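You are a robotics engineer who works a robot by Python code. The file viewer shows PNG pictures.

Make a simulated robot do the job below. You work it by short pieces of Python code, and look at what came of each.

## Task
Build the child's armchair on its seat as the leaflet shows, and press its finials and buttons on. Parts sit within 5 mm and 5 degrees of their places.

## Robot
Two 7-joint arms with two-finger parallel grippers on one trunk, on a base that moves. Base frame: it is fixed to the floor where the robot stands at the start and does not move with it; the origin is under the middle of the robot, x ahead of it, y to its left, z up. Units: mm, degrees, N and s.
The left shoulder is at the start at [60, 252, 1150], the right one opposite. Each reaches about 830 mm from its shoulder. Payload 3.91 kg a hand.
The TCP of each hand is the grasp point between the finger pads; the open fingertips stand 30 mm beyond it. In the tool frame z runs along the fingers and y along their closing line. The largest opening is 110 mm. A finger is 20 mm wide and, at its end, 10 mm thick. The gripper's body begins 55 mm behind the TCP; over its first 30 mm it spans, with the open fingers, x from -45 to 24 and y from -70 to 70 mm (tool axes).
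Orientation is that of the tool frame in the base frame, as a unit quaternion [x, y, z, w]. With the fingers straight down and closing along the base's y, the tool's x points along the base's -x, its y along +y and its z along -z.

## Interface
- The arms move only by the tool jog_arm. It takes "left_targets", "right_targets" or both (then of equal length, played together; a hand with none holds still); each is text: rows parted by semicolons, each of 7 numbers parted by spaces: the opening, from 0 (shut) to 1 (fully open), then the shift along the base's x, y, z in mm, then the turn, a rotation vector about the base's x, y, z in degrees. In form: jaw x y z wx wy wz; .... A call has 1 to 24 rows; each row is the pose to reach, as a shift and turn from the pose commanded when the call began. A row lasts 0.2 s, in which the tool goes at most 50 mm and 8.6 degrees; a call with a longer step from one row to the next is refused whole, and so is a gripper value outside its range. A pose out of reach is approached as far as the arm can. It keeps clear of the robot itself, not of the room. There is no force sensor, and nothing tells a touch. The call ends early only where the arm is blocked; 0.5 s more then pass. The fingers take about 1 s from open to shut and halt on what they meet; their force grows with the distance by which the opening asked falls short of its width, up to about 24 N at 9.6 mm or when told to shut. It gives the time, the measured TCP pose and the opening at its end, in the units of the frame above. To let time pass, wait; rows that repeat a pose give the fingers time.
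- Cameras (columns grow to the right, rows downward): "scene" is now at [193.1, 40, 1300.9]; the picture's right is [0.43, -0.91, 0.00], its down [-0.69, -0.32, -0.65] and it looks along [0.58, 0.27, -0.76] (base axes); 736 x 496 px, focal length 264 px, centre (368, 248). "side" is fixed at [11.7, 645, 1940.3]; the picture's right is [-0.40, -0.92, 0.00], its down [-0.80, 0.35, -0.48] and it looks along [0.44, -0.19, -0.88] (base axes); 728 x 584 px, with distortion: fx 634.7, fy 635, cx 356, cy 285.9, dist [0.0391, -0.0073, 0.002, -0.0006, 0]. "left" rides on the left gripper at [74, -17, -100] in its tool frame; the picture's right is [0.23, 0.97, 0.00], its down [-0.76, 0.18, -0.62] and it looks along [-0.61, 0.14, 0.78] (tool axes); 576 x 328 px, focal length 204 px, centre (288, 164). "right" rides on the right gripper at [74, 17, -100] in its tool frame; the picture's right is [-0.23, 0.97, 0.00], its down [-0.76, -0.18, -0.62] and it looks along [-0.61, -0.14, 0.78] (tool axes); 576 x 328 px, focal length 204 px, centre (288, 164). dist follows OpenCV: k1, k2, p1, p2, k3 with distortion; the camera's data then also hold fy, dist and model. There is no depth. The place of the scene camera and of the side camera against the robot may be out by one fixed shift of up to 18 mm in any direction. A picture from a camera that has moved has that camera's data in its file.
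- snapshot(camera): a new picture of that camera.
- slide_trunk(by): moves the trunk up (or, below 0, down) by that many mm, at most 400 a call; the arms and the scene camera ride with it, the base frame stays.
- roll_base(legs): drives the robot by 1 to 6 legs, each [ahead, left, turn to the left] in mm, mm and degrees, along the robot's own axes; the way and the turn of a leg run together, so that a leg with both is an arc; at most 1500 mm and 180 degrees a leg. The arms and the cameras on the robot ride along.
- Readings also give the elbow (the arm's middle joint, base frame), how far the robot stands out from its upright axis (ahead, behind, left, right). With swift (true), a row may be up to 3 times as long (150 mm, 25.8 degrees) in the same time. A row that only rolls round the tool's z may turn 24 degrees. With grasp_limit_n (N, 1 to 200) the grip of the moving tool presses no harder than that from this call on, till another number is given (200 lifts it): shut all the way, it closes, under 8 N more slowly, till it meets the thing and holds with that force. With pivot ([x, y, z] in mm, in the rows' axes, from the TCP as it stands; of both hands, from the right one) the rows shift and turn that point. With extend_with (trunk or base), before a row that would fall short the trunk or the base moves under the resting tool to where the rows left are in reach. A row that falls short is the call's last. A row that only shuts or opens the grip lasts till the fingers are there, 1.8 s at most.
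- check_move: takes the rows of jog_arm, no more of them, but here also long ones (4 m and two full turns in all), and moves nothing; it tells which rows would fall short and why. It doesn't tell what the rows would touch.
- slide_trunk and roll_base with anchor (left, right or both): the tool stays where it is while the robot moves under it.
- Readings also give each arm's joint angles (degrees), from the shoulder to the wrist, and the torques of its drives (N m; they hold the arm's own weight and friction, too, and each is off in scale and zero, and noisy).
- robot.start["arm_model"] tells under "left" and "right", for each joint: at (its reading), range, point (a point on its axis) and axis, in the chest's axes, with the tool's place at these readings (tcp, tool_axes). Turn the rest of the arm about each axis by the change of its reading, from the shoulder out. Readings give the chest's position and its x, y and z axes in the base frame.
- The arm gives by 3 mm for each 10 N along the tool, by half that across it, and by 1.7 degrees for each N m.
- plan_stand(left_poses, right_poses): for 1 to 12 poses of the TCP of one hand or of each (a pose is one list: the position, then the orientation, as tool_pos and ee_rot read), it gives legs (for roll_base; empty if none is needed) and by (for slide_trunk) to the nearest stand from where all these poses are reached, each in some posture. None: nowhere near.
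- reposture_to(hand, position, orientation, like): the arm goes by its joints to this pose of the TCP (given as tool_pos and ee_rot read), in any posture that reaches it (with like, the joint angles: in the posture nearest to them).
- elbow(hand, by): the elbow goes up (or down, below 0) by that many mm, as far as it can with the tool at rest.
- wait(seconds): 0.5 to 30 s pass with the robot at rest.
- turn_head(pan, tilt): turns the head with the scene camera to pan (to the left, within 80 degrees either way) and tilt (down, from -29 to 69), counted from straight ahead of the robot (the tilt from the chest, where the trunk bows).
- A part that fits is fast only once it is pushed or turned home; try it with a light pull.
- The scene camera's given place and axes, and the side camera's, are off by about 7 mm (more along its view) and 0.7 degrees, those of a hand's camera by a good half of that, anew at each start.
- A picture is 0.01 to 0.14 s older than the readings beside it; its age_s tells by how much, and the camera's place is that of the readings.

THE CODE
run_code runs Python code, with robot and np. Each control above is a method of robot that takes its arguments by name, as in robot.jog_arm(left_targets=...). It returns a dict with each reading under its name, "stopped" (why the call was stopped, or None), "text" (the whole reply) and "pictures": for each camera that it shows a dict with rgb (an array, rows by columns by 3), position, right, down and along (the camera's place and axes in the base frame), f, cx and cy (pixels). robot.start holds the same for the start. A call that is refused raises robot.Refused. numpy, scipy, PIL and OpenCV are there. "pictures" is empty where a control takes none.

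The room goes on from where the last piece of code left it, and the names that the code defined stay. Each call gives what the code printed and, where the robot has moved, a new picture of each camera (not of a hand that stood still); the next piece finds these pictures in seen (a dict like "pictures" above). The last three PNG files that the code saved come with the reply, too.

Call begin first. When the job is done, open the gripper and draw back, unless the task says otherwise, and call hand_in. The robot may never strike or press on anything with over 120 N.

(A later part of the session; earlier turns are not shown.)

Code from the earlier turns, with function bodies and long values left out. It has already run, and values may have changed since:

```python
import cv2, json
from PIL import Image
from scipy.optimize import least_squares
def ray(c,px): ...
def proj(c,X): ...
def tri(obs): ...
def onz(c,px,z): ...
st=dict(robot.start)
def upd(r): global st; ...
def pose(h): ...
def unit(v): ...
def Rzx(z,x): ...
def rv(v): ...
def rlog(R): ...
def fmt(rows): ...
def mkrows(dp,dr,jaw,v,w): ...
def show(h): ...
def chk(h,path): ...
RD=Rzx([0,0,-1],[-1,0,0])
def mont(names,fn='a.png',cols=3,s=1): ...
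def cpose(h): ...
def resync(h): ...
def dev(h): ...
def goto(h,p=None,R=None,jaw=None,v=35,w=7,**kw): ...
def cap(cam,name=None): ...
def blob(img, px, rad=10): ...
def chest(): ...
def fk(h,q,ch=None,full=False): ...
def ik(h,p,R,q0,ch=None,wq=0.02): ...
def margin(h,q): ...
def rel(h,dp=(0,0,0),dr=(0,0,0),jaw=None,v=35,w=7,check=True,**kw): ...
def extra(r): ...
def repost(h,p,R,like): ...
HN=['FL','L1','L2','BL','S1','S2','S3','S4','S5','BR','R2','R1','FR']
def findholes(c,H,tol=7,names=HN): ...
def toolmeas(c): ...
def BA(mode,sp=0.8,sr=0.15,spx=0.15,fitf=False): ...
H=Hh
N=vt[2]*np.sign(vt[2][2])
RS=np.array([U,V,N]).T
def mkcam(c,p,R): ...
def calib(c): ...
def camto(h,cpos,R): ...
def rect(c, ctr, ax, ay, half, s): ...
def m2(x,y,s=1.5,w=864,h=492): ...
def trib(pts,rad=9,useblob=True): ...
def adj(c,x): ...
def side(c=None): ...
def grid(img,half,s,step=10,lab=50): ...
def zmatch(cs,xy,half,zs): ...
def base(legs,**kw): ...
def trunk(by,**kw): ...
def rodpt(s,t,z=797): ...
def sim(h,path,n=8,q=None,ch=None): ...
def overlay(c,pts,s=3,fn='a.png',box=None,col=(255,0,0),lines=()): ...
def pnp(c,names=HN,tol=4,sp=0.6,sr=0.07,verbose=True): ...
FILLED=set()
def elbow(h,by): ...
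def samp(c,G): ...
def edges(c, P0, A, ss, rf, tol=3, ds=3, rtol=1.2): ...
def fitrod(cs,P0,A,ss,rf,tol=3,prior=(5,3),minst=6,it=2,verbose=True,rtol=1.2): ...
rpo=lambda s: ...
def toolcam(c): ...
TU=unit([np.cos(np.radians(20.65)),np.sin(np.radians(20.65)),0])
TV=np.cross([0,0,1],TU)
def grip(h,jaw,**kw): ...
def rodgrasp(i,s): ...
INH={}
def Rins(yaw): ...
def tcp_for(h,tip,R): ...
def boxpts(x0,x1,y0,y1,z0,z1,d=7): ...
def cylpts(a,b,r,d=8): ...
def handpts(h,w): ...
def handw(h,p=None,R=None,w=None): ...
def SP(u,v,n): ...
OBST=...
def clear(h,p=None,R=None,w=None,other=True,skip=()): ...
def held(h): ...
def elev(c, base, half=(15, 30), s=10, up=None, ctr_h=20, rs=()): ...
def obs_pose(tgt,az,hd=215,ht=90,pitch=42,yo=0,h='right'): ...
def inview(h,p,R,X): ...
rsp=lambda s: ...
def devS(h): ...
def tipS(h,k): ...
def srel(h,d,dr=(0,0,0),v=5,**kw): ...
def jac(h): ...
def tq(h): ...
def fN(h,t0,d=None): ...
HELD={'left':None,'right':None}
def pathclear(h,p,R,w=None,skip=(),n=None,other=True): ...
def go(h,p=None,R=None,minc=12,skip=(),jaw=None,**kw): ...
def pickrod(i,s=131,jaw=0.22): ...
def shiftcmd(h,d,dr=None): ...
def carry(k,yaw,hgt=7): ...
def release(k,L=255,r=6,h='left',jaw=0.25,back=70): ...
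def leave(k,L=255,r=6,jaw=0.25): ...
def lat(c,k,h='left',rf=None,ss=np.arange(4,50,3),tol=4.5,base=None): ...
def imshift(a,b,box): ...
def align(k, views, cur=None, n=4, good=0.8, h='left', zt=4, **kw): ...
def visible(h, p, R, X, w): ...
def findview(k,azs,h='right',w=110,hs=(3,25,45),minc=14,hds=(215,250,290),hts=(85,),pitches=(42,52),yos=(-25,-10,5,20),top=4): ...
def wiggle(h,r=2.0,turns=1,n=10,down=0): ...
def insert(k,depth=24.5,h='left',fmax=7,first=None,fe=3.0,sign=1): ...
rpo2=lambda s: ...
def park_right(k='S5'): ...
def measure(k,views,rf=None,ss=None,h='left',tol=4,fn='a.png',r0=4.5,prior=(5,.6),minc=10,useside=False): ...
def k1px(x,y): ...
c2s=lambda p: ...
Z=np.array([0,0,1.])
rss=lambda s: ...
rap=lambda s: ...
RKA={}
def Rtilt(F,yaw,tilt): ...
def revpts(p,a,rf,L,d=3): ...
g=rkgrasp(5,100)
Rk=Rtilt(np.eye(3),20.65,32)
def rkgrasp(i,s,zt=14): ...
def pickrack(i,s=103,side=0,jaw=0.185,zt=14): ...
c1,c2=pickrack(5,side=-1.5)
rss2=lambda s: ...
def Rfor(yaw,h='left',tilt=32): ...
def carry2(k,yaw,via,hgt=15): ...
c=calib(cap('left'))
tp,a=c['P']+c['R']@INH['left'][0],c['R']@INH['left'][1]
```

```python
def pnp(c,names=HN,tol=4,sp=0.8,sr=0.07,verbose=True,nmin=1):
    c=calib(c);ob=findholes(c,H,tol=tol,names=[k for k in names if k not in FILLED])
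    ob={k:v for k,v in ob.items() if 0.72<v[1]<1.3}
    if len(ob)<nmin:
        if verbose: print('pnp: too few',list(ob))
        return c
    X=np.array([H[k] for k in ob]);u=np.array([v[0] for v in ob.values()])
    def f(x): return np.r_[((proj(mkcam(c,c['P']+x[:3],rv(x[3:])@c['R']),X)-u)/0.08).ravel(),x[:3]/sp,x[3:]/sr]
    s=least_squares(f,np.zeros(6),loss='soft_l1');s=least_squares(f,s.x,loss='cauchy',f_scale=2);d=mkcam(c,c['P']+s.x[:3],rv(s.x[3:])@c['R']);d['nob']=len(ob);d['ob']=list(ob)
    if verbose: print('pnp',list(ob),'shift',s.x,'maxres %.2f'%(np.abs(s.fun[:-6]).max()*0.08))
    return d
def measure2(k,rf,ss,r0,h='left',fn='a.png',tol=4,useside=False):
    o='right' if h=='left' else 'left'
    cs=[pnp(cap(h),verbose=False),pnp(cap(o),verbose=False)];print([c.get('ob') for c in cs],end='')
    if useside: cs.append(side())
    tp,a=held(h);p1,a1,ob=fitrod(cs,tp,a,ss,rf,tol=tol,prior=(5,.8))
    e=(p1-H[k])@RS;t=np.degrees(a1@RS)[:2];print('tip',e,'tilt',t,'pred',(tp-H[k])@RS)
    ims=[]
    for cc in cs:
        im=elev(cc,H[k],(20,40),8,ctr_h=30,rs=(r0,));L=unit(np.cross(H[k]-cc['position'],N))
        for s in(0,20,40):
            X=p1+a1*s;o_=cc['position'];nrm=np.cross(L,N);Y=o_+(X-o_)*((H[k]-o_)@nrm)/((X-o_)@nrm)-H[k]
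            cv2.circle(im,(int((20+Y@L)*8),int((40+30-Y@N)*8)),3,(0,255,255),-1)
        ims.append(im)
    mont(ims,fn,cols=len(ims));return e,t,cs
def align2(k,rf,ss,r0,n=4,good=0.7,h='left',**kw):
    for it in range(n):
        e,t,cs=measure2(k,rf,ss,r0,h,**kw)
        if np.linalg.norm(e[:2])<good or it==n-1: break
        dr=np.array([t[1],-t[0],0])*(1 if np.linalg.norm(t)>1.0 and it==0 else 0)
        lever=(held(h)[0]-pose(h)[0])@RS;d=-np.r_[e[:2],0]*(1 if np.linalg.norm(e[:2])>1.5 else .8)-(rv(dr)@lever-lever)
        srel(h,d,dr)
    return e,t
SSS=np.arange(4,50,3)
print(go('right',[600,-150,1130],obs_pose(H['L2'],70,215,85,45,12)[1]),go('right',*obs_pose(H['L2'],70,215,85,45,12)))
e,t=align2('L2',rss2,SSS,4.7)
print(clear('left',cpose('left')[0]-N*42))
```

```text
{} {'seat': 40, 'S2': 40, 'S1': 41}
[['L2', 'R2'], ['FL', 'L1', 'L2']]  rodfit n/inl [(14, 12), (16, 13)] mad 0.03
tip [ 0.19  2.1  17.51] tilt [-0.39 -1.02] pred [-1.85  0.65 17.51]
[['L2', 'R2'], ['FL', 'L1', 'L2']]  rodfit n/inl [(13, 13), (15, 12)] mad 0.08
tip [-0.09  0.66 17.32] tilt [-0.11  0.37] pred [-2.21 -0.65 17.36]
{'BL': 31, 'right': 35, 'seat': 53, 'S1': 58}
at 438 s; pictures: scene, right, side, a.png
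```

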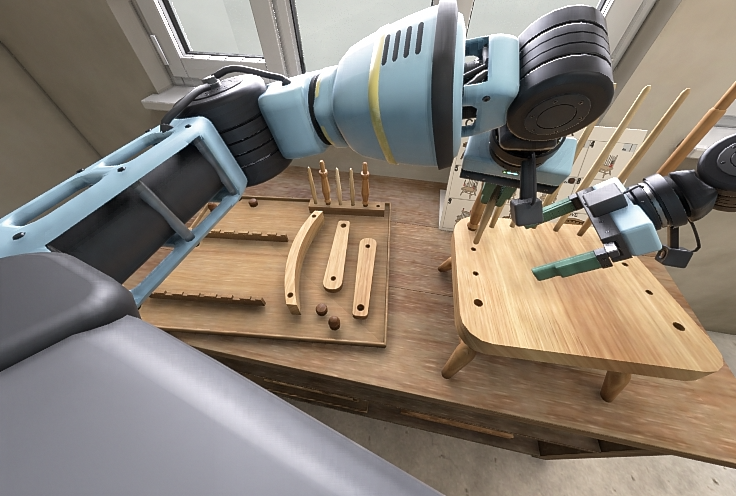

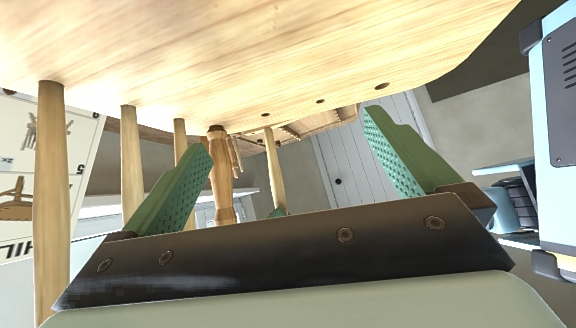

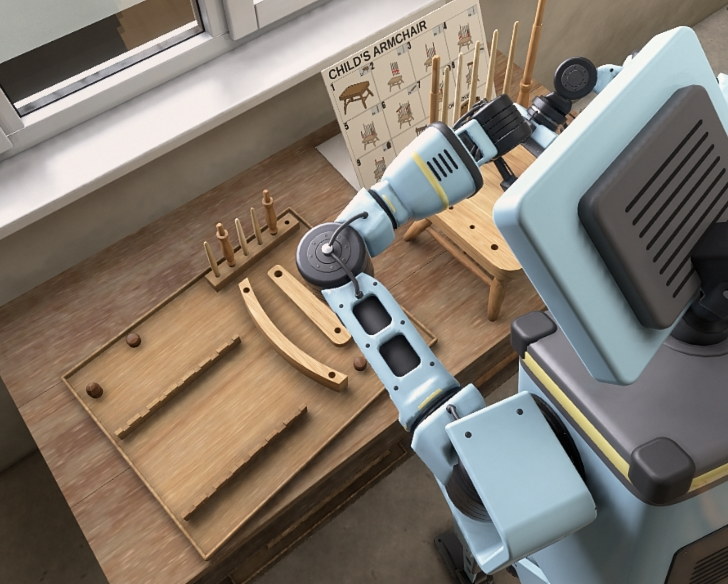

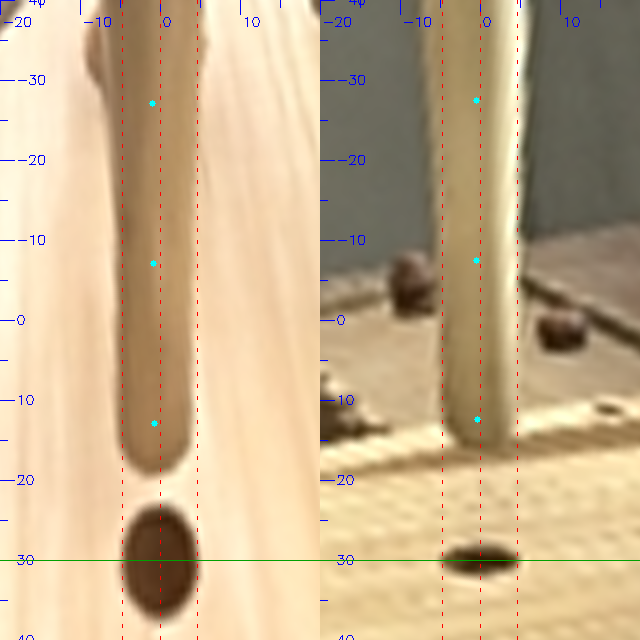

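```python
INH['left']=(INH['left'][0]-2.3*INH['left'][1],INH['left'][1]);rss2=lambda s: rss(s+2.7)
srel('left',[0,-0.5,-11])
z,f=insert('L2',depth=22)
c=pnp(cap('right'));Image.fromarray(elev(c,H['L2'],(20,50),6,ctr_h=40,rs=(4.7,))).save('a.png')
```

```text
(-1.5 -0.5 F2.2) (-3.5 -4.3 F-0.1) (-5.5 -5.6 F-0.9) (-11.5 -9.6 F1.1) (-17.5 -18.0 F-0.4) (-20.0 -19.5 F-0.4) (-22.5 -21.8 F1.9) (-25.0 -24.4 F1.4) (-27.5 -25.1 F5.6) (-30.0 -26.2 F11.1)
pnp ['FL', 'L1'] shift [-0.25 -0.35  0.55  0.01 -0.02  0.02] maxres 0.04
at 445 s; pictures: scene, left, side, a.png
```

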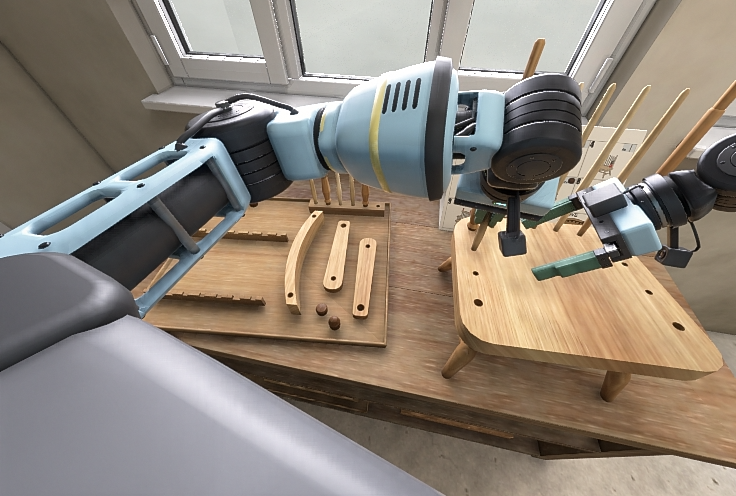

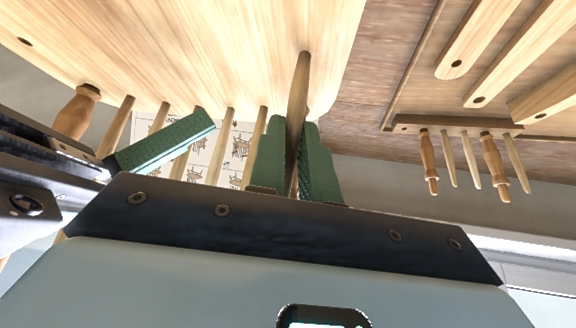

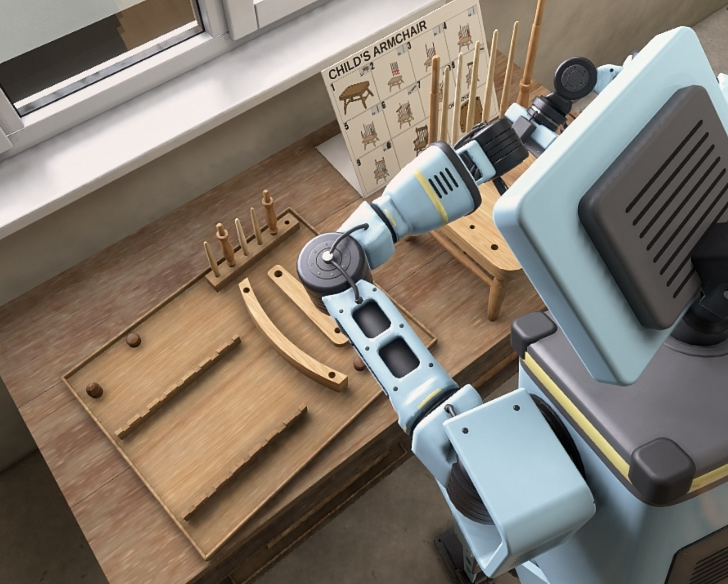

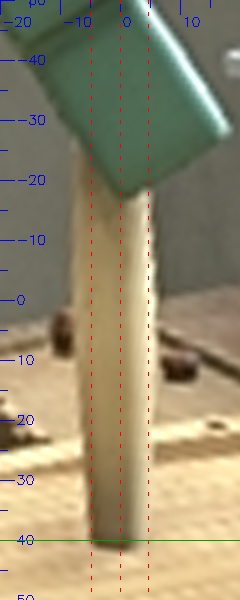

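```python
def leave2(k,rf,L,jaw=0.25,back=4,h='left'):
    srel(h,[0,0,back]);grip(h,jaw);HELD[h]=None;FILLED.add(k)
    P,R=cpose(h);print(go(h,P-R[:,2]*25+N*15,minc=8,v=12));OBST[k]=revpts(H[k]-N*25,N,rf,L)
    P,R=cpose(h);print(go(h,P-R[:,2]*20+N*50,minc=2,v=20))
def backoff_right(d=70):
    P,R=cpose('right');dd=R[:,2]-N*(R[:,2]@N);print(go('right',P-unit(dd)*d+N*25,minc=8))
backoff_right()
leave2('L2',rss2,148)
print(go('left',[620,400,1090],Rk))
c1,c2=pickrack(3,side=1.5)
INH['left']=(INH['left'][0]+2.7*INH['left'][1],INH['left'][1])
rel('left',-TU*40+[0,0,40])
go('left',[650,440,1100],Rk)
carry2('L1',-15,[SP(-140,230,50)])
print(findview('L1',[70],top=3,hs=(0,15,45),yos=(-10,5,20)))
```

```text
{'BR': 38, 'S2': 45, 'S3': 47}
width 27.9 None []
{'BL': 45, 'S1': 71, 'seat': 91}
{'L2': 11, 'BL': 48, 'S1': 75}
{'L2': 34, 'BL': 44, 'S1': 79}
grasp clear {'rk4': 4, 'rk2': 6, 'rk1': 7, 'rk0': 48}
offset 0.6000000000000032 [-1.23  1.65  0.44] [-2.63 -0.42  0.35]
(array([ 0.72, -2.3 ,  1.83]), array([-0.01,  0.03, -0.16]))
width 10.9 None []
(array([ 54.47,   0.  , 102.86]), array([-0.53,  0.  , -0.85]))
F -0.06344127657413728
width 10.9
{'seat': 71}{'seat': 32, 'L2': 41, 'BL': 93}{'seat': 12, 'L2': 38, 'BL': 93}
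left p [ 542.7  187.8 1082.8] z [ 0.45 -0.01 -0.89] x [-0.89 -0.05 -0.45] w 10.9 q [118.0, 14.6, -82.8, 105.2, 70.8, -96.4, 91.1] el [438.3, 493.9, 1211.6]
[((70, 215, 85, 42, -10), 33), ((70, 215, 85, 42, 5), 33), ((70, 215, 85, 42, 20), 33)]
at 465 s; pictures: scene, right, left, side
```

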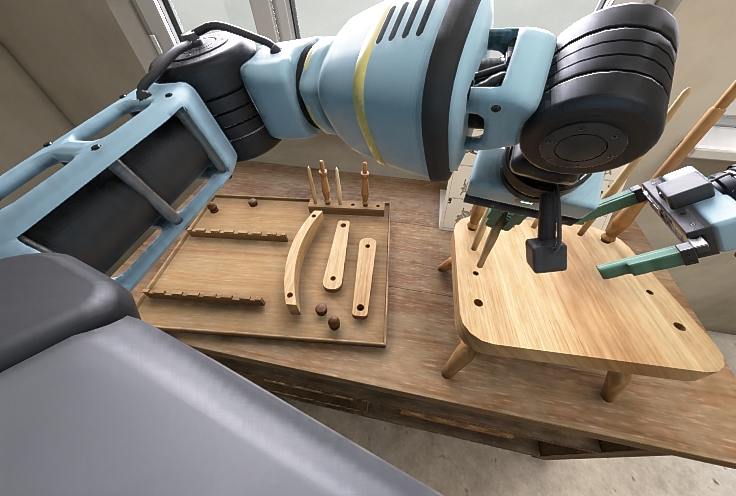

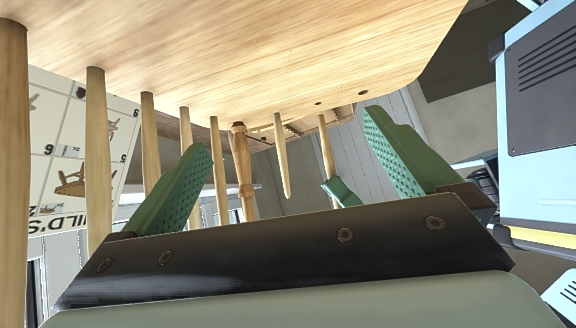

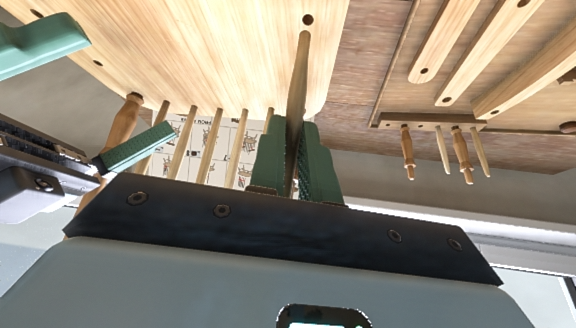

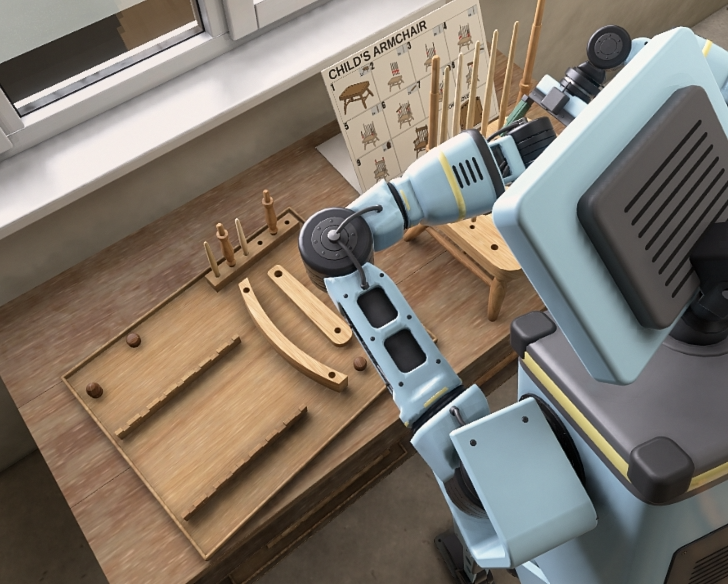

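```python
print(go('right',*obs_pose(H['L1'],76,230,85,45,5)))
e,t=align2('L1',rss2,SSS,4.7)
print(clear('left',cpose('left')[0]-N*42))
if np.linalg.norm(e[:2])<1.0:
    srel('left',[-e[0]*.7,-e[1]*.7,4-e[2]]);z,f=insert('L1',depth=24)
```

```text
{'seat': 40, 'BR': 54, 'left': 61}
[['L1', 'R2', 'R1'], ['FL', 'L1']]  rodfit n/inl [(16, 16), (16, 16)] mad 0.01
tip [ 0.03 -0.25 16.97] tilt [-0.14  0.1 ] pred [-0.97  0.28 16.98]
{'L2': 37, 'right': 52, 'seat': 55, 'BL': 93}
(-1.5 0.0 F2.4) (-3.5 -0.7 F7.6) (-3.5 -1.7 F4.0)w (-3.5 -2.0 F8.0)w (-3.5 -0.6 F8.3)w
at 476 s; pictures: scene, right, left, side, a.png
```

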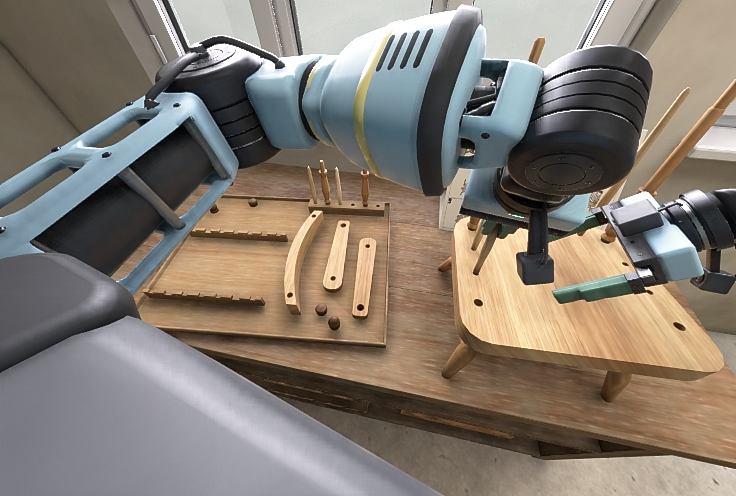

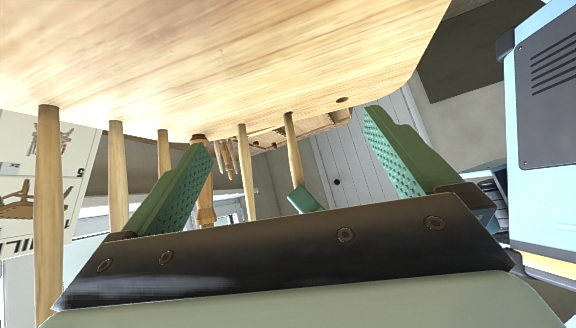

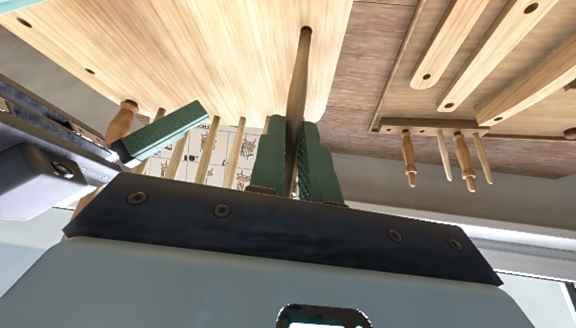

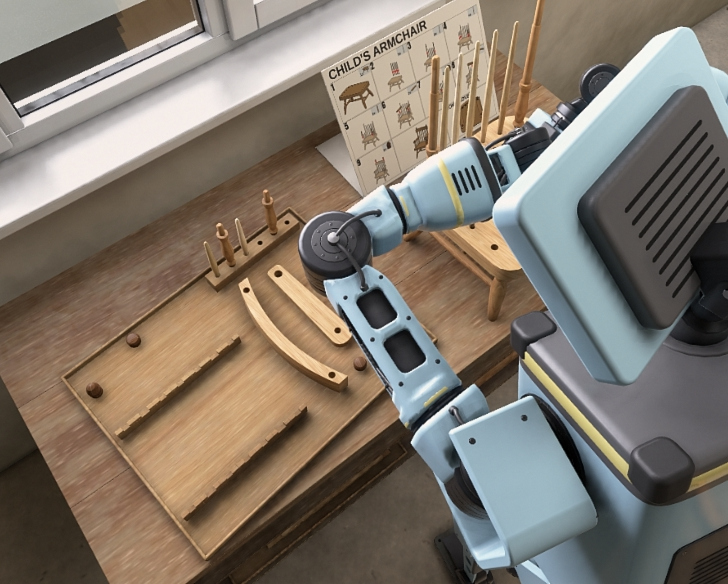

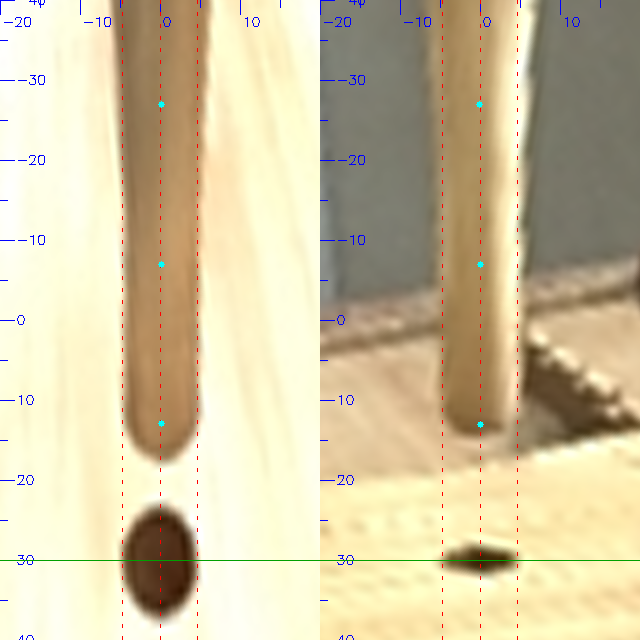

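```python
e,t,cs=measure2('L1',rss2,SSS,4.7,fn='b.png');print(devS('left'))
srel('left',[0,0,14]);print(devS('left'))
e,t,cs=measure2('L1',rss2,SSS,4.7)
```

```text
[['R2', 'R1'], ['FL']]  rodfit n/inl [(16, 16), (16, 15)] mad 0.05
tip [ 2.36 -0.16 -0.61] tilt [0.12 0.06] pred [ 2.23 -0.59 -0.6 ]
(array([ 1.45, -0.33,  3.4 ]), array([-0.24, -0.4 ,  0.31]))
(array([-0.2 ,  0.51,  1.5 ]), array([-0.07, -0.07,  0.09]))
[['L1', 'R2', 'R1'], ['FL', 'L1']]  rodfit n/inl [(16, 16), (16, 13)] mad 0.00
tip [ 0.99  0.3  11.43] tilt [-0.15  0.  ] pred [-0.07  0.56 11.43]
at 477 s; pictures: scene, left, side, b.png, a.png
```

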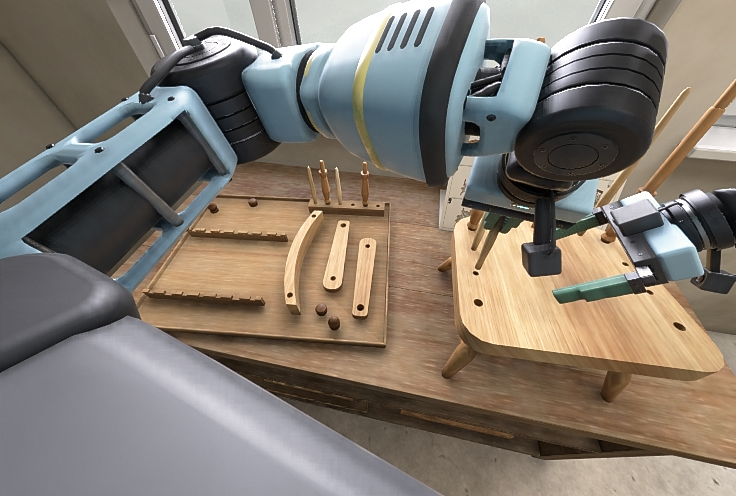

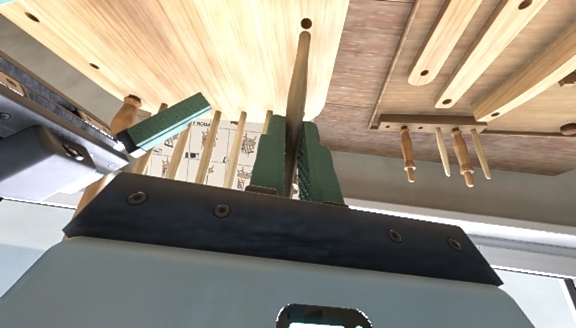

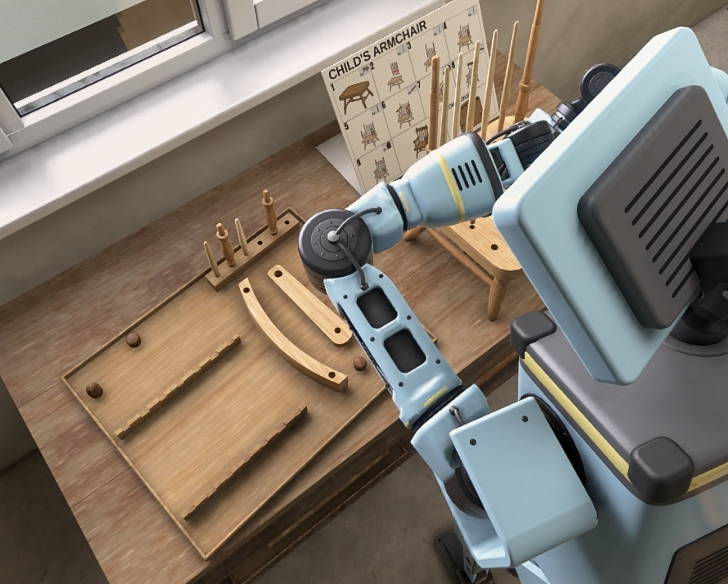

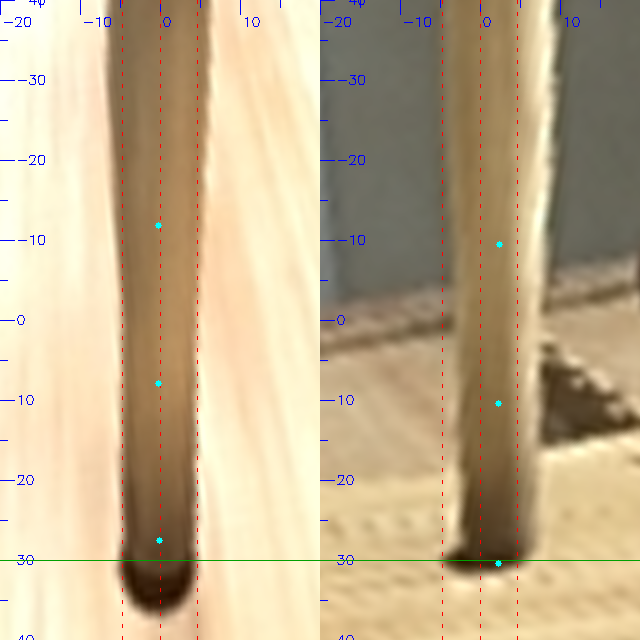

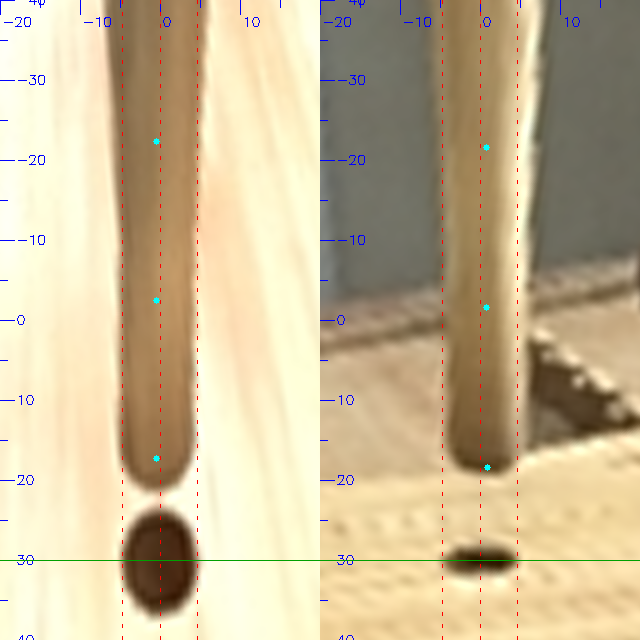

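```python
def insert2(k,rf,ss,r0,depth=24.5,h='left',fmax=7,tries=5,**kw):
    t0=tq(h)
    for it in range(tries):
        e,t,cs=measure2(k,rf,ss,r0,h,**kw)
        if e[2]>6 or np.linalg.norm(e[:2])>1.0:
            srel(h,[-e[0]*.9,-e[1]*.9,3.5-e[2]]);continue
        srel(h,[-e[0]*.7,-e[1]*.7,-e[2]-2.5],v=3);f=fN(h,t0);z=tipS(h,k)[2];print('  entry z %.1f F %.1f'%(z,f))
        if f<3:
            srel(h,[0,0,-3],v=3);f=fN(h,t0);z=tipS(h,k)[2];print('  entry z %.1f F %.1f'%(z,f))
            if f<3.5 or z<-4:
                zc=-5.5;log=[]
                while True:
                    stp=6 if zc>-depth+9 else 2.5
                    srel(h,[0,0,-stp],v=3);zc-=stp;f=fN(h,t0);z=tipS(h,k)[2];log.append('(%.1f %.1f F%.1f)'%(zc,z,f))
                    if f>fmax or zc<-depth-7: break
                print(' '.join(log));return z,f
            srel(h,[0,0,3])
        srel(h,[0,0,6])
    return None,None
z,f=insert2('L1',rss2,SSS,4.7,tries=7)
```

```text
[['L1', 'R2', 'R1'], ['FL', 'L1']]  rodfit n/inl [(16, 16), (16, 14)] mad 0.00
tip [ 1.    0.33 11.43] tilt [-0.18 -0.02] pred [-0.07  0.56 11.43]
[['R2', 'R1'], ['FL']]  rodfit n/inl [(16, 16), (16, 12)] mad 0.00
tip [ 0.77 -0.42  2.53] tilt [0.37 0.05] pred [ 0.36 -1.    2.53]
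  entry z -2.3 F 0.2
  entry z -4.2 F -0.6
(-11.5 -11.4 F-0.1) (-17.5 -17.0 F-0.0) (-20.0 -20.0 F0.1) (-22.5 -21.5 F-1.0) (-25.0 -24.2 F0.3) (-27.5 -26.8 F-0.4) (-30.0 -27.4 F3.4) (-32.5 -27.2 F11.1)
at 484 s; pictures: scene, left, side, a.png
```

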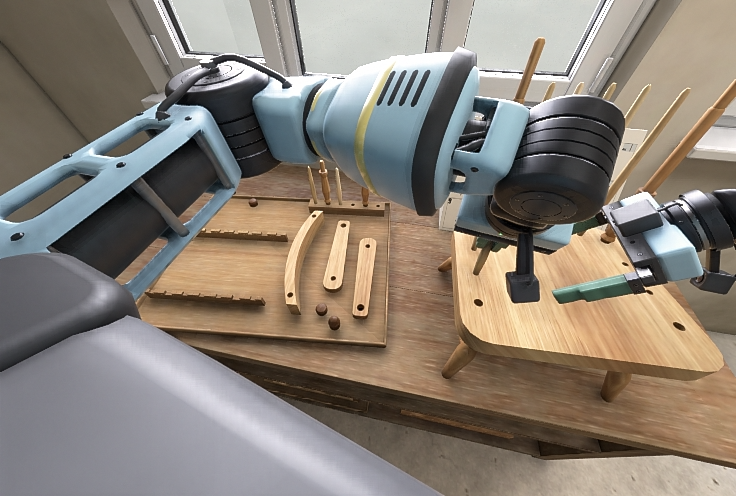

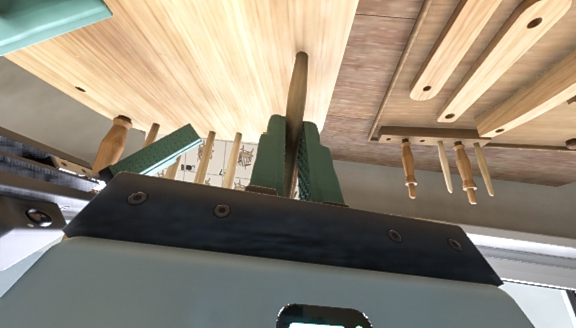

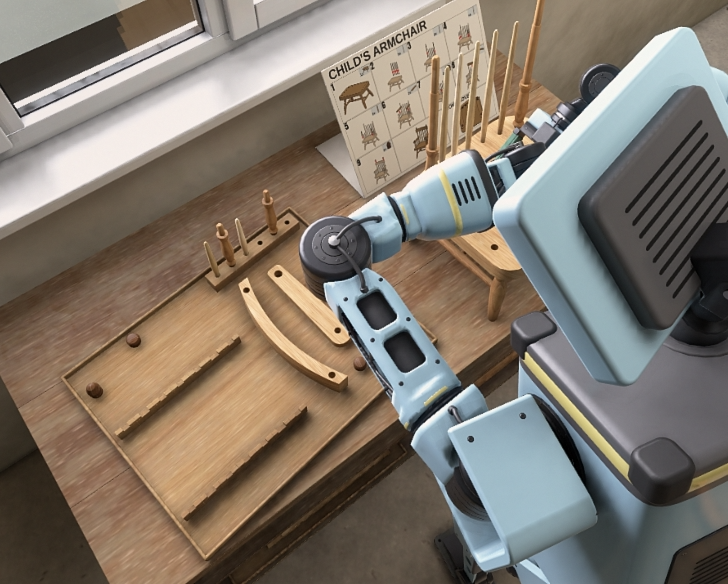

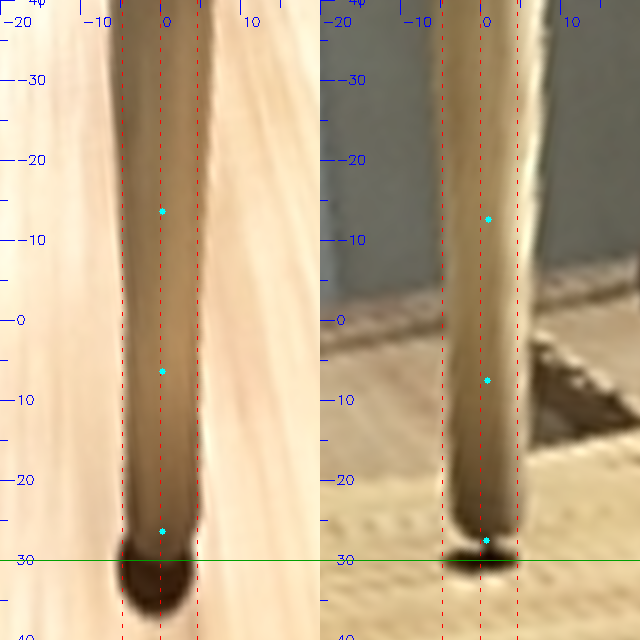

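```python
backoff_right(100)
print(go('right',[560,-300,1120],rv([0,0,40])@rv([0,-30,0])@RD))
leave2('L1',rss2,148)
print(go('left',[600,400,1100],Rk))
c1,c2=pickrack(2,side=-1.5)
INH['left']=(INH['left'][0]+3.5*INH['left'][1],INH['left'][1])
rel('left',-TU*40+[0,0,40])
go('left',[600,520,1120],Rk)
base([[0,-140,0]]);show('left')
R=Rfor(-25)
path=[(tcp_for('left',X,R),R) for X in(SP(-150,260,150),SP(-130,60,150),SP(-110,-100,60),H['R2']+N*35,H['R2']-N*25)]
sim('left',path,n=3);chk('left',path)
for p,R in path: print(clear('left',p,R))
```

```text
{'seat': 45, 'left': 67, 'BR': 77}
{'seat': 69, 'BR': 82, 'S5': 96}
width 27.8 None []
{'L2': 53, 'seat': 89}
{'L1': 11, 'L2': 58}
{'L1': 33, 'L2': 60, 'BL': 80}
grasp clear {'rk1': 4, 'rk4': 9, 'rk0': 28, 'crest': 72}
offset 0.5000000000000031 [-0.49  0.76  0.16] [-2.9   1.59  0.26]
(array([ 3.36, -1.9 ,  0.84]), array([-0.32, -0.03,  0.11]))
width 10.6 None []
(array([ 57.73,   0.  , 100.09]), array([-0.54,  0.  , -0.84]))
F -1.9073784649345955
width 10.7
None [] [56.3, 49.8, 0.1] [88.1, 48.6, 1187.5] [577.0, 280.0, 588.0, 640.0]
left p [ 605.7  377.6 1119.7] z [ 0.5   0.19 -0.85] x [-0.79 -0.3  -0.53] w 10.7 q [119.7, 57.6, -81.2, 109.7, 68.3, -92.7, 70.1] el [312.5, 565.6, 1207.5]
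[129.  59. -70. 121.  95. -98.  56.] err 0.0 margin 17 elbow [ 291.  572. 1247.]
[130.  26. -77.  99.  85. -95.  67.] err 0.0 margin 18 elbow [ 404.  417. 1282.]
[123.   0. -85.  73.  75. -85.  66.] err 0.0 margin 23 elbow [ 434.  272. 1245.]
[120.  -7. -87.  55.  74. -79.  56.] err 0.0 margin 16 elbow [ 431.  229. 1225.]
[115.  -6. -90.  59.  70. -75.  60.] err 0.0 margin 17 elbow [ 435.  236. 1194.]
every row is in reach
{'L1': 157, 'BL': 168, 'L2': 178, 'S1': 209}
{'BL': 93, 'S1': 113, 'S2': 122, 'L1': 124}
{'BR': 82, 'S4': 91, 'S5': 93, 'S3': 101}
{'BR': 25, 'S5': 37, 'S4': 48, 'S3': 78}
{'BR': 25, 'S5': 37, 'S4': 48, 'seat': 56}
at 505 s; pictures: scene, right, left, side
```

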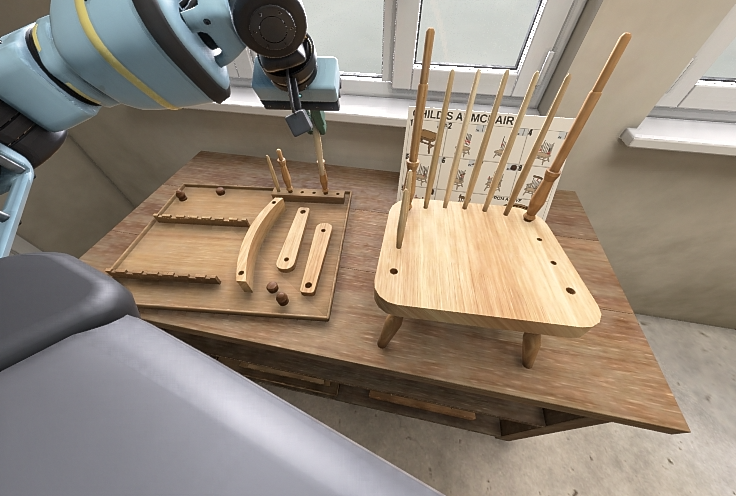

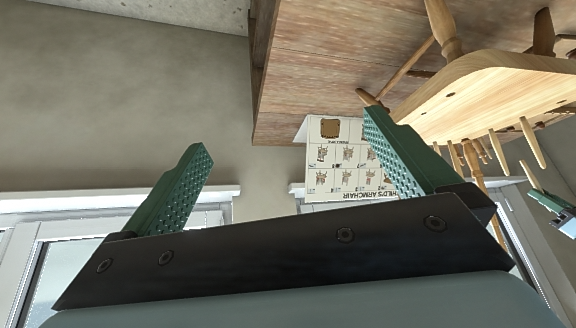

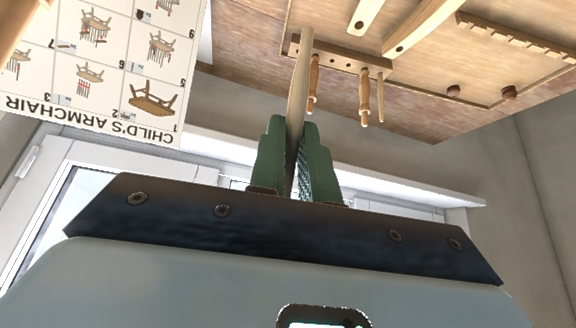

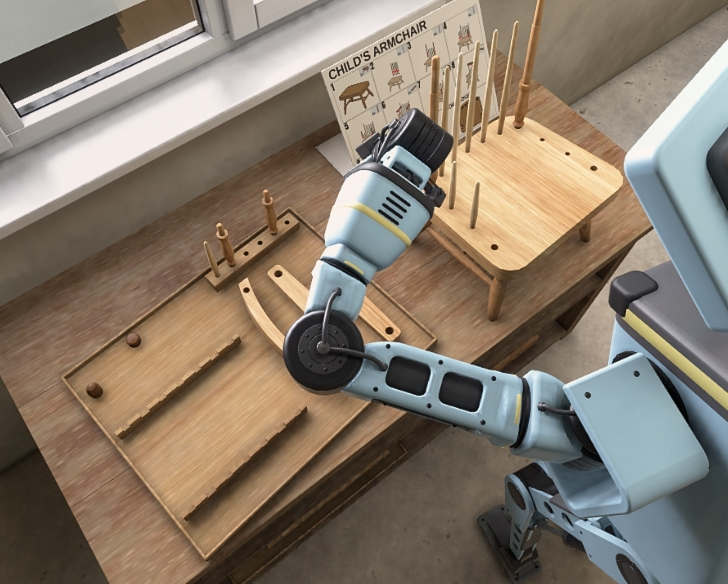

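```python
carry2('R2',-25,[SP(-150,260,150),SP(-130,60,150),SP(-110,-100,60)])
for az in(55,65): print(findview('R2',[az],top=4,hs=(0,15,45),yos=(-10,5,20)))
```

```text
{'BL': 96}{'L1': 27, 'L2': 74, 'BL': 93}{'seat': 56, 'BR': 82, 'L1': 86}{'BR': 25, 'seat': 31, 'S5': 37}{'seat': 11, 'BR': 25, 'S5': 37}
left p [ 681.7  -46.4 1074.7] z [ 0.45 -0.1  -0.89] x [-0.88  0.1  -0.45] w 10.7 q [114.7, -7.2, -84.4, 54.6, 69.2, -78.6, 55.8] el [429.1, 226.6, 1208.1]
[((55, 215, 85, 42, -10), 33), ((55, 215, 85, 42, 5), 33), ((55, 215, 85, 42, 20), 33), ((55, 215, 85, 52, -10), 31)]
[((65, 215, 85, 42, -10), 40), ((65, 215, 85, 42, 5), 38), ((65, 215, 85, 42, 20), 39), ((65, 215, 85, 52, -10), 41)]
at 513 s; pictures: scene, left, side
```

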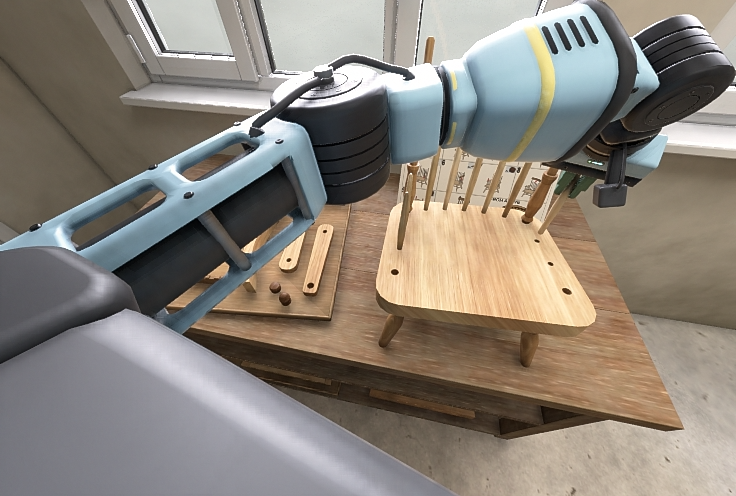

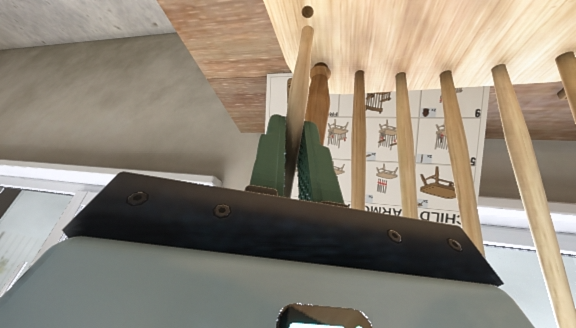

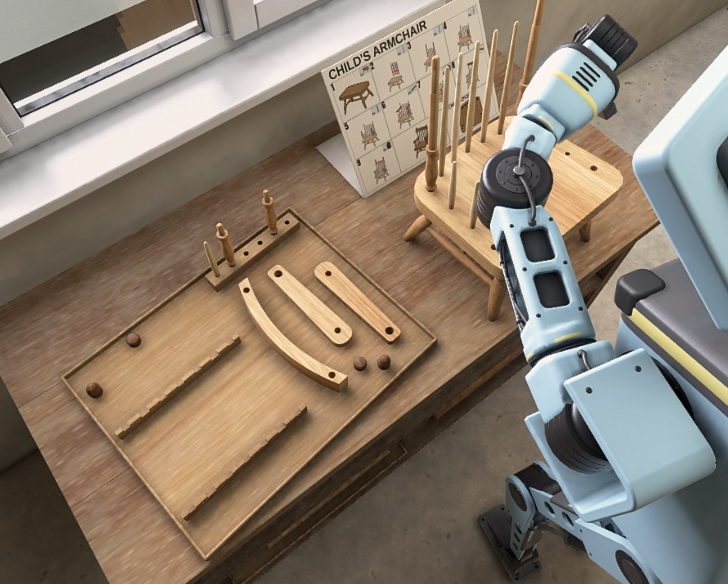

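```python
print(go('right',*obs_pose(H['R2'],65,215,85,45,8)))
e,t=align2('R2',rss2,SSS,4.7,n=2,good=1.0,fn='b.png')
print(clear('left',cpose('left')[0]-N*42))
z,f=insert2('R2',rss2,SSS,4.7,tries=7)
```

```text
{'seat': 43, 'left': 47, 'leftheld': 77}
[['R2'], ['R2', 'R1', 'FR']]  rodfit n/inl [(16, 10), (11, 8)] mad 0.09
tip [ 1.35  0.66 15.92] tilt [-1.07  0.45] pred [ 2.55 -0.3  15.92]
[['R2'], ['R2', 'R1', 'FR']]  rodfit n/inl [(16, 9), (16, 15)] mad 0.08
tip [-0.88  0.08 15.6 ] tilt [ 0.86 -0.37] pred [-1.92 -0.44 15.62]
{'BR': 25, 'S5': 34, 'right': 35, 'S4': 47}
[['R2'], ['R2', 'R1', 'FR']]  rodfit n/inl [(16, 11), (16, 15)] mad 0.08
tip [-0.91  0.03 15.6 ] tilt [ 0.95 -0.21] pred [-1.92 -0.44 15.62]
[None, ['R1', 'FR']]  rodfit n/inl [(15, 13), (15, 13)] mad 0.04
tip [-0.54 -0.11  3.1 ] tilt [ 0.23 -1.17] pred [-1.43 -0.69  3.11]
  entry z -0.9 F 3.1
[None, ['R1', 'FR']]  rodfit n/inl [(16, 13), (12, 10)] mad 0.04
tip [0.72 0.94 3.44] tilt [ 0.29 -0.79] pred [0.   0.96 3.45]
[None, ['R1', 'FR']]  rodfit n/inl [(16, 13), (14, 12)] mad 0.08
tip [-0.62 -0.63  2.96] tilt [ 0.42 -1.04] pred [-0.82 -0.86  2.96]
  entry z -0.6 F 1.0
  entry z -4.6 F 0.4
(-11.5 -9.5 F0.7) (-17.5 -16.3 F1.2) (-20.0 -19.9 F1.8) (-22.5 -21.8 F2.6) (-25.0 -23.2 F2.8) (-27.5 -25.5 F4.1) (-30.0 -26.0 F7.7)
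at 524 s; pictures: scene, right, left, side, b.png, a.png
```

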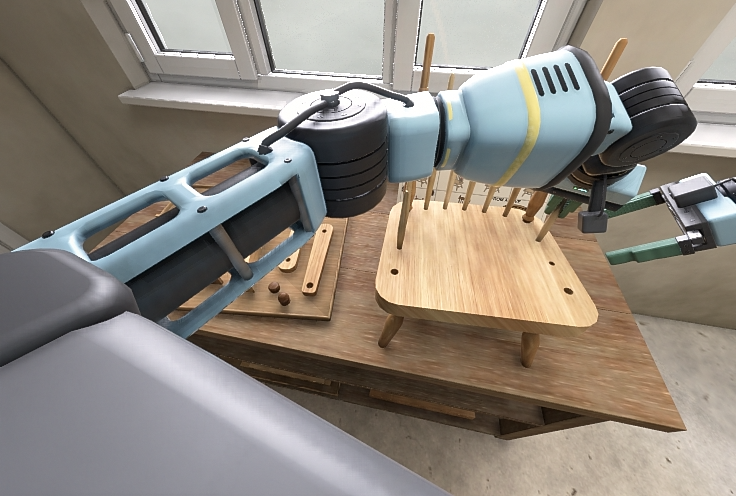

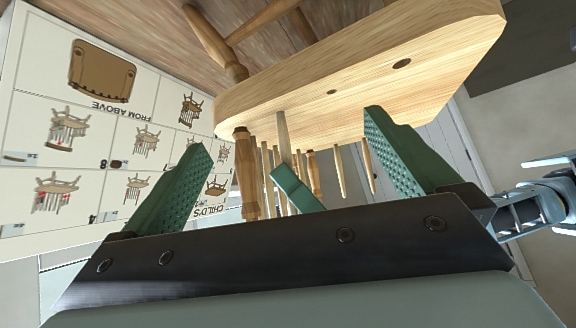

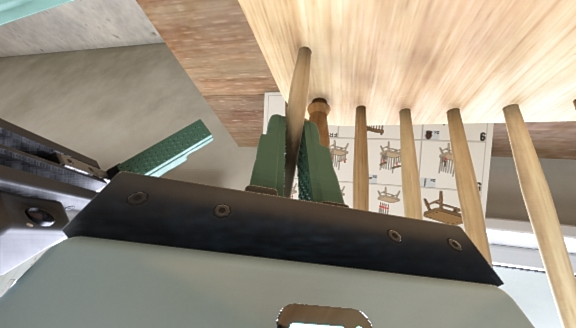

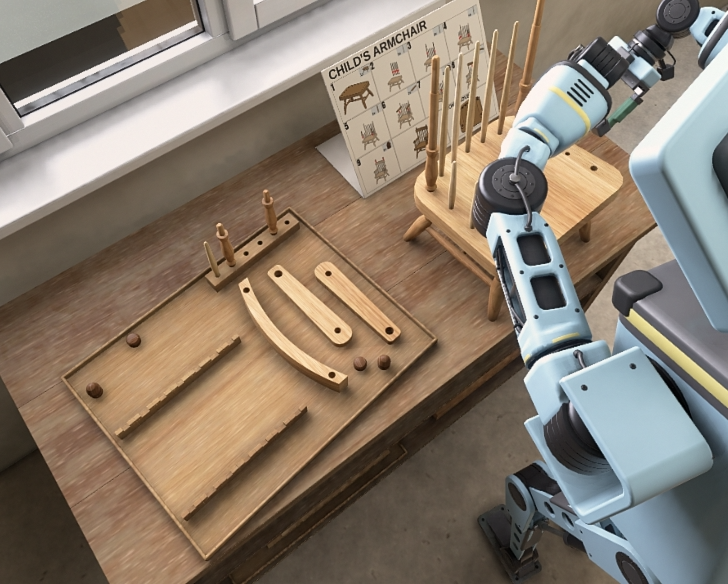

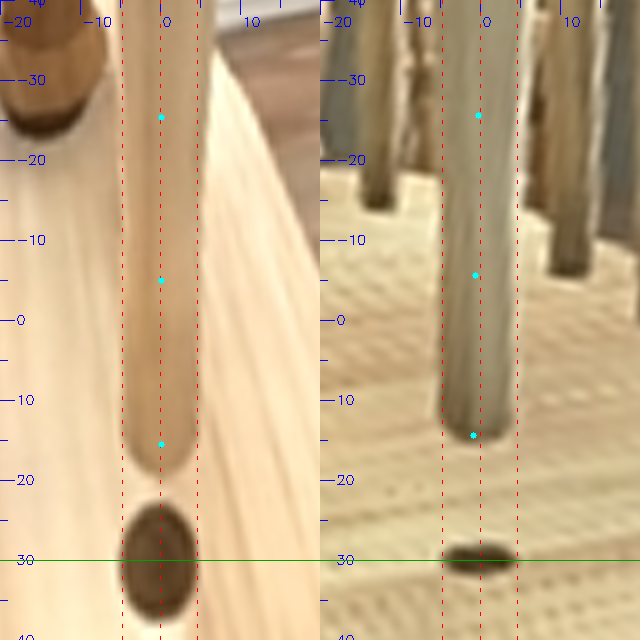

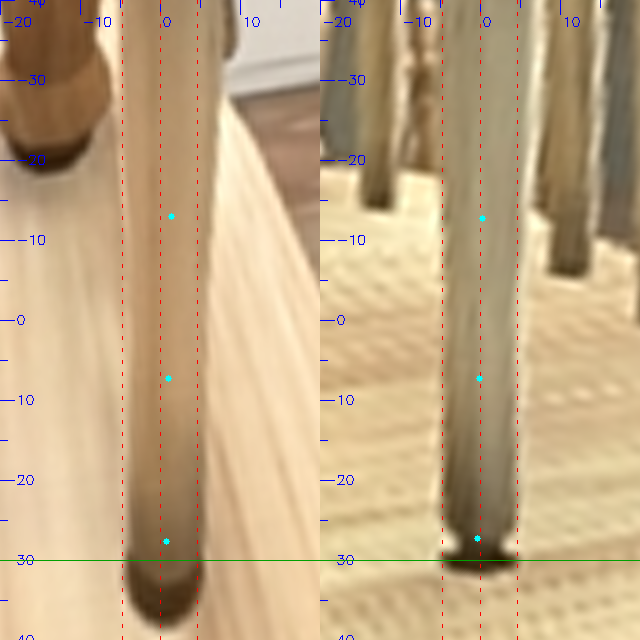

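```python
def align2(k,rf,ss,r0,n=4,good=0.7,h='left',**kw):
    for it in range(n):
        e,t,cs=measure2(k,rf,ss,r0,h,**kw)
        if np.linalg.norm(e[:2])<good or it==n-1: break
        srel(h,-np.r_[e[:2],0]*(1 if np.linalg.norm(e[:2])>1.5 else .8))
    return e,t
def home_right(): return go('right',[560,-330,1120],rv([0,0,40])@rv([0,-30,0])@RD)
backoff_right(90)
leave2('R2',rss2,148)
R=cpose('left')[1]
print(go('left',SP(-130,40,215),R),go('left',SP(-150,280,215),R),go('left',[600,400,1120],Rk))
print(home_right())
base([[0,140,0]])
c1,c2=pickrack(0,side=1.5)
INH['left']=(INH['left'][0]+3.5*INH['left'][1],INH['left'][1])
rel('left',-TU*40+[0,0,40])
go('left',[600,520,1120],Rk)
base([[0,-140,0]])
carry2('R1',-25,[SP(-160,260,150),SP(-160,60,150),SP(-160,-110,60)])
print(findview('R1',[65],top=4,hs=(0,15,45),yos=(-10,5,20)))
```

```text
{'left': 55, 'seat': 59, 'leftheld': 94}
width 27.8 None []
{'BR': 35, 'S5': 46, 'S4': 54}
{'R2': 10, 'BR': 38, 'S5': 49}
{'R2': 50, 'BR': 58, 'S5': 64} {'L1': 62, 'BL': 83, 'L2': 84} {}
{}
None [] [52.2, 187.4, -0.4] [87.4, 186.0, 1189.2] [575.0, 280.0, 599.0, 633.0]
grasp clear {'rk1': 4, 'crest': 68, 'rk4': 77, 'seat': 289}
offset 1.350000000000004 [-1.43  0.24 -0.45] [ 0.97 -0.13  0.16]
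(array([0.92, 0.28, 2.24]), array([-0.05,  0.28, -0.17]))
width 11.0 None []
(array([ 54.4 ,   0.  , 103.65]), array([-0.52,  0.  , -0.85]))
F -0.5945447524735021
width 11.0
None [] [54.7, 47.9, -0.1] [86.1, 45.8, 1191.3] [572.0, 280.0, 589.0, 634.0]
{}{'L1': 41, 'L2': 96}{'seat': 56, 'R2': 86, 'L1': 95}{'seat': 31, 'R2': 36, 'BR': 88}{'seat': 11, 'R2': 33, 'BR': 88}
left p [ 623.2  -68.4 1080.4] z [ 0.42 -0.1  -0.9 ] x [-0.89  0.1  -0.43] w 11.0 q [115.8, -5.6, -85.1, 68.2, 70.1, -83.0, 67.2] el [428.4, 238.0, 1219.3]
[((65, 215, 85, 42, -10), 43), ((65, 215, 85, 42, 5), 40), ((65, 215, 85, 42, 20), 42), ((65, 215, 85, 52, -10), 43)]
at 557 s; pictures: scene, right, left, side
```

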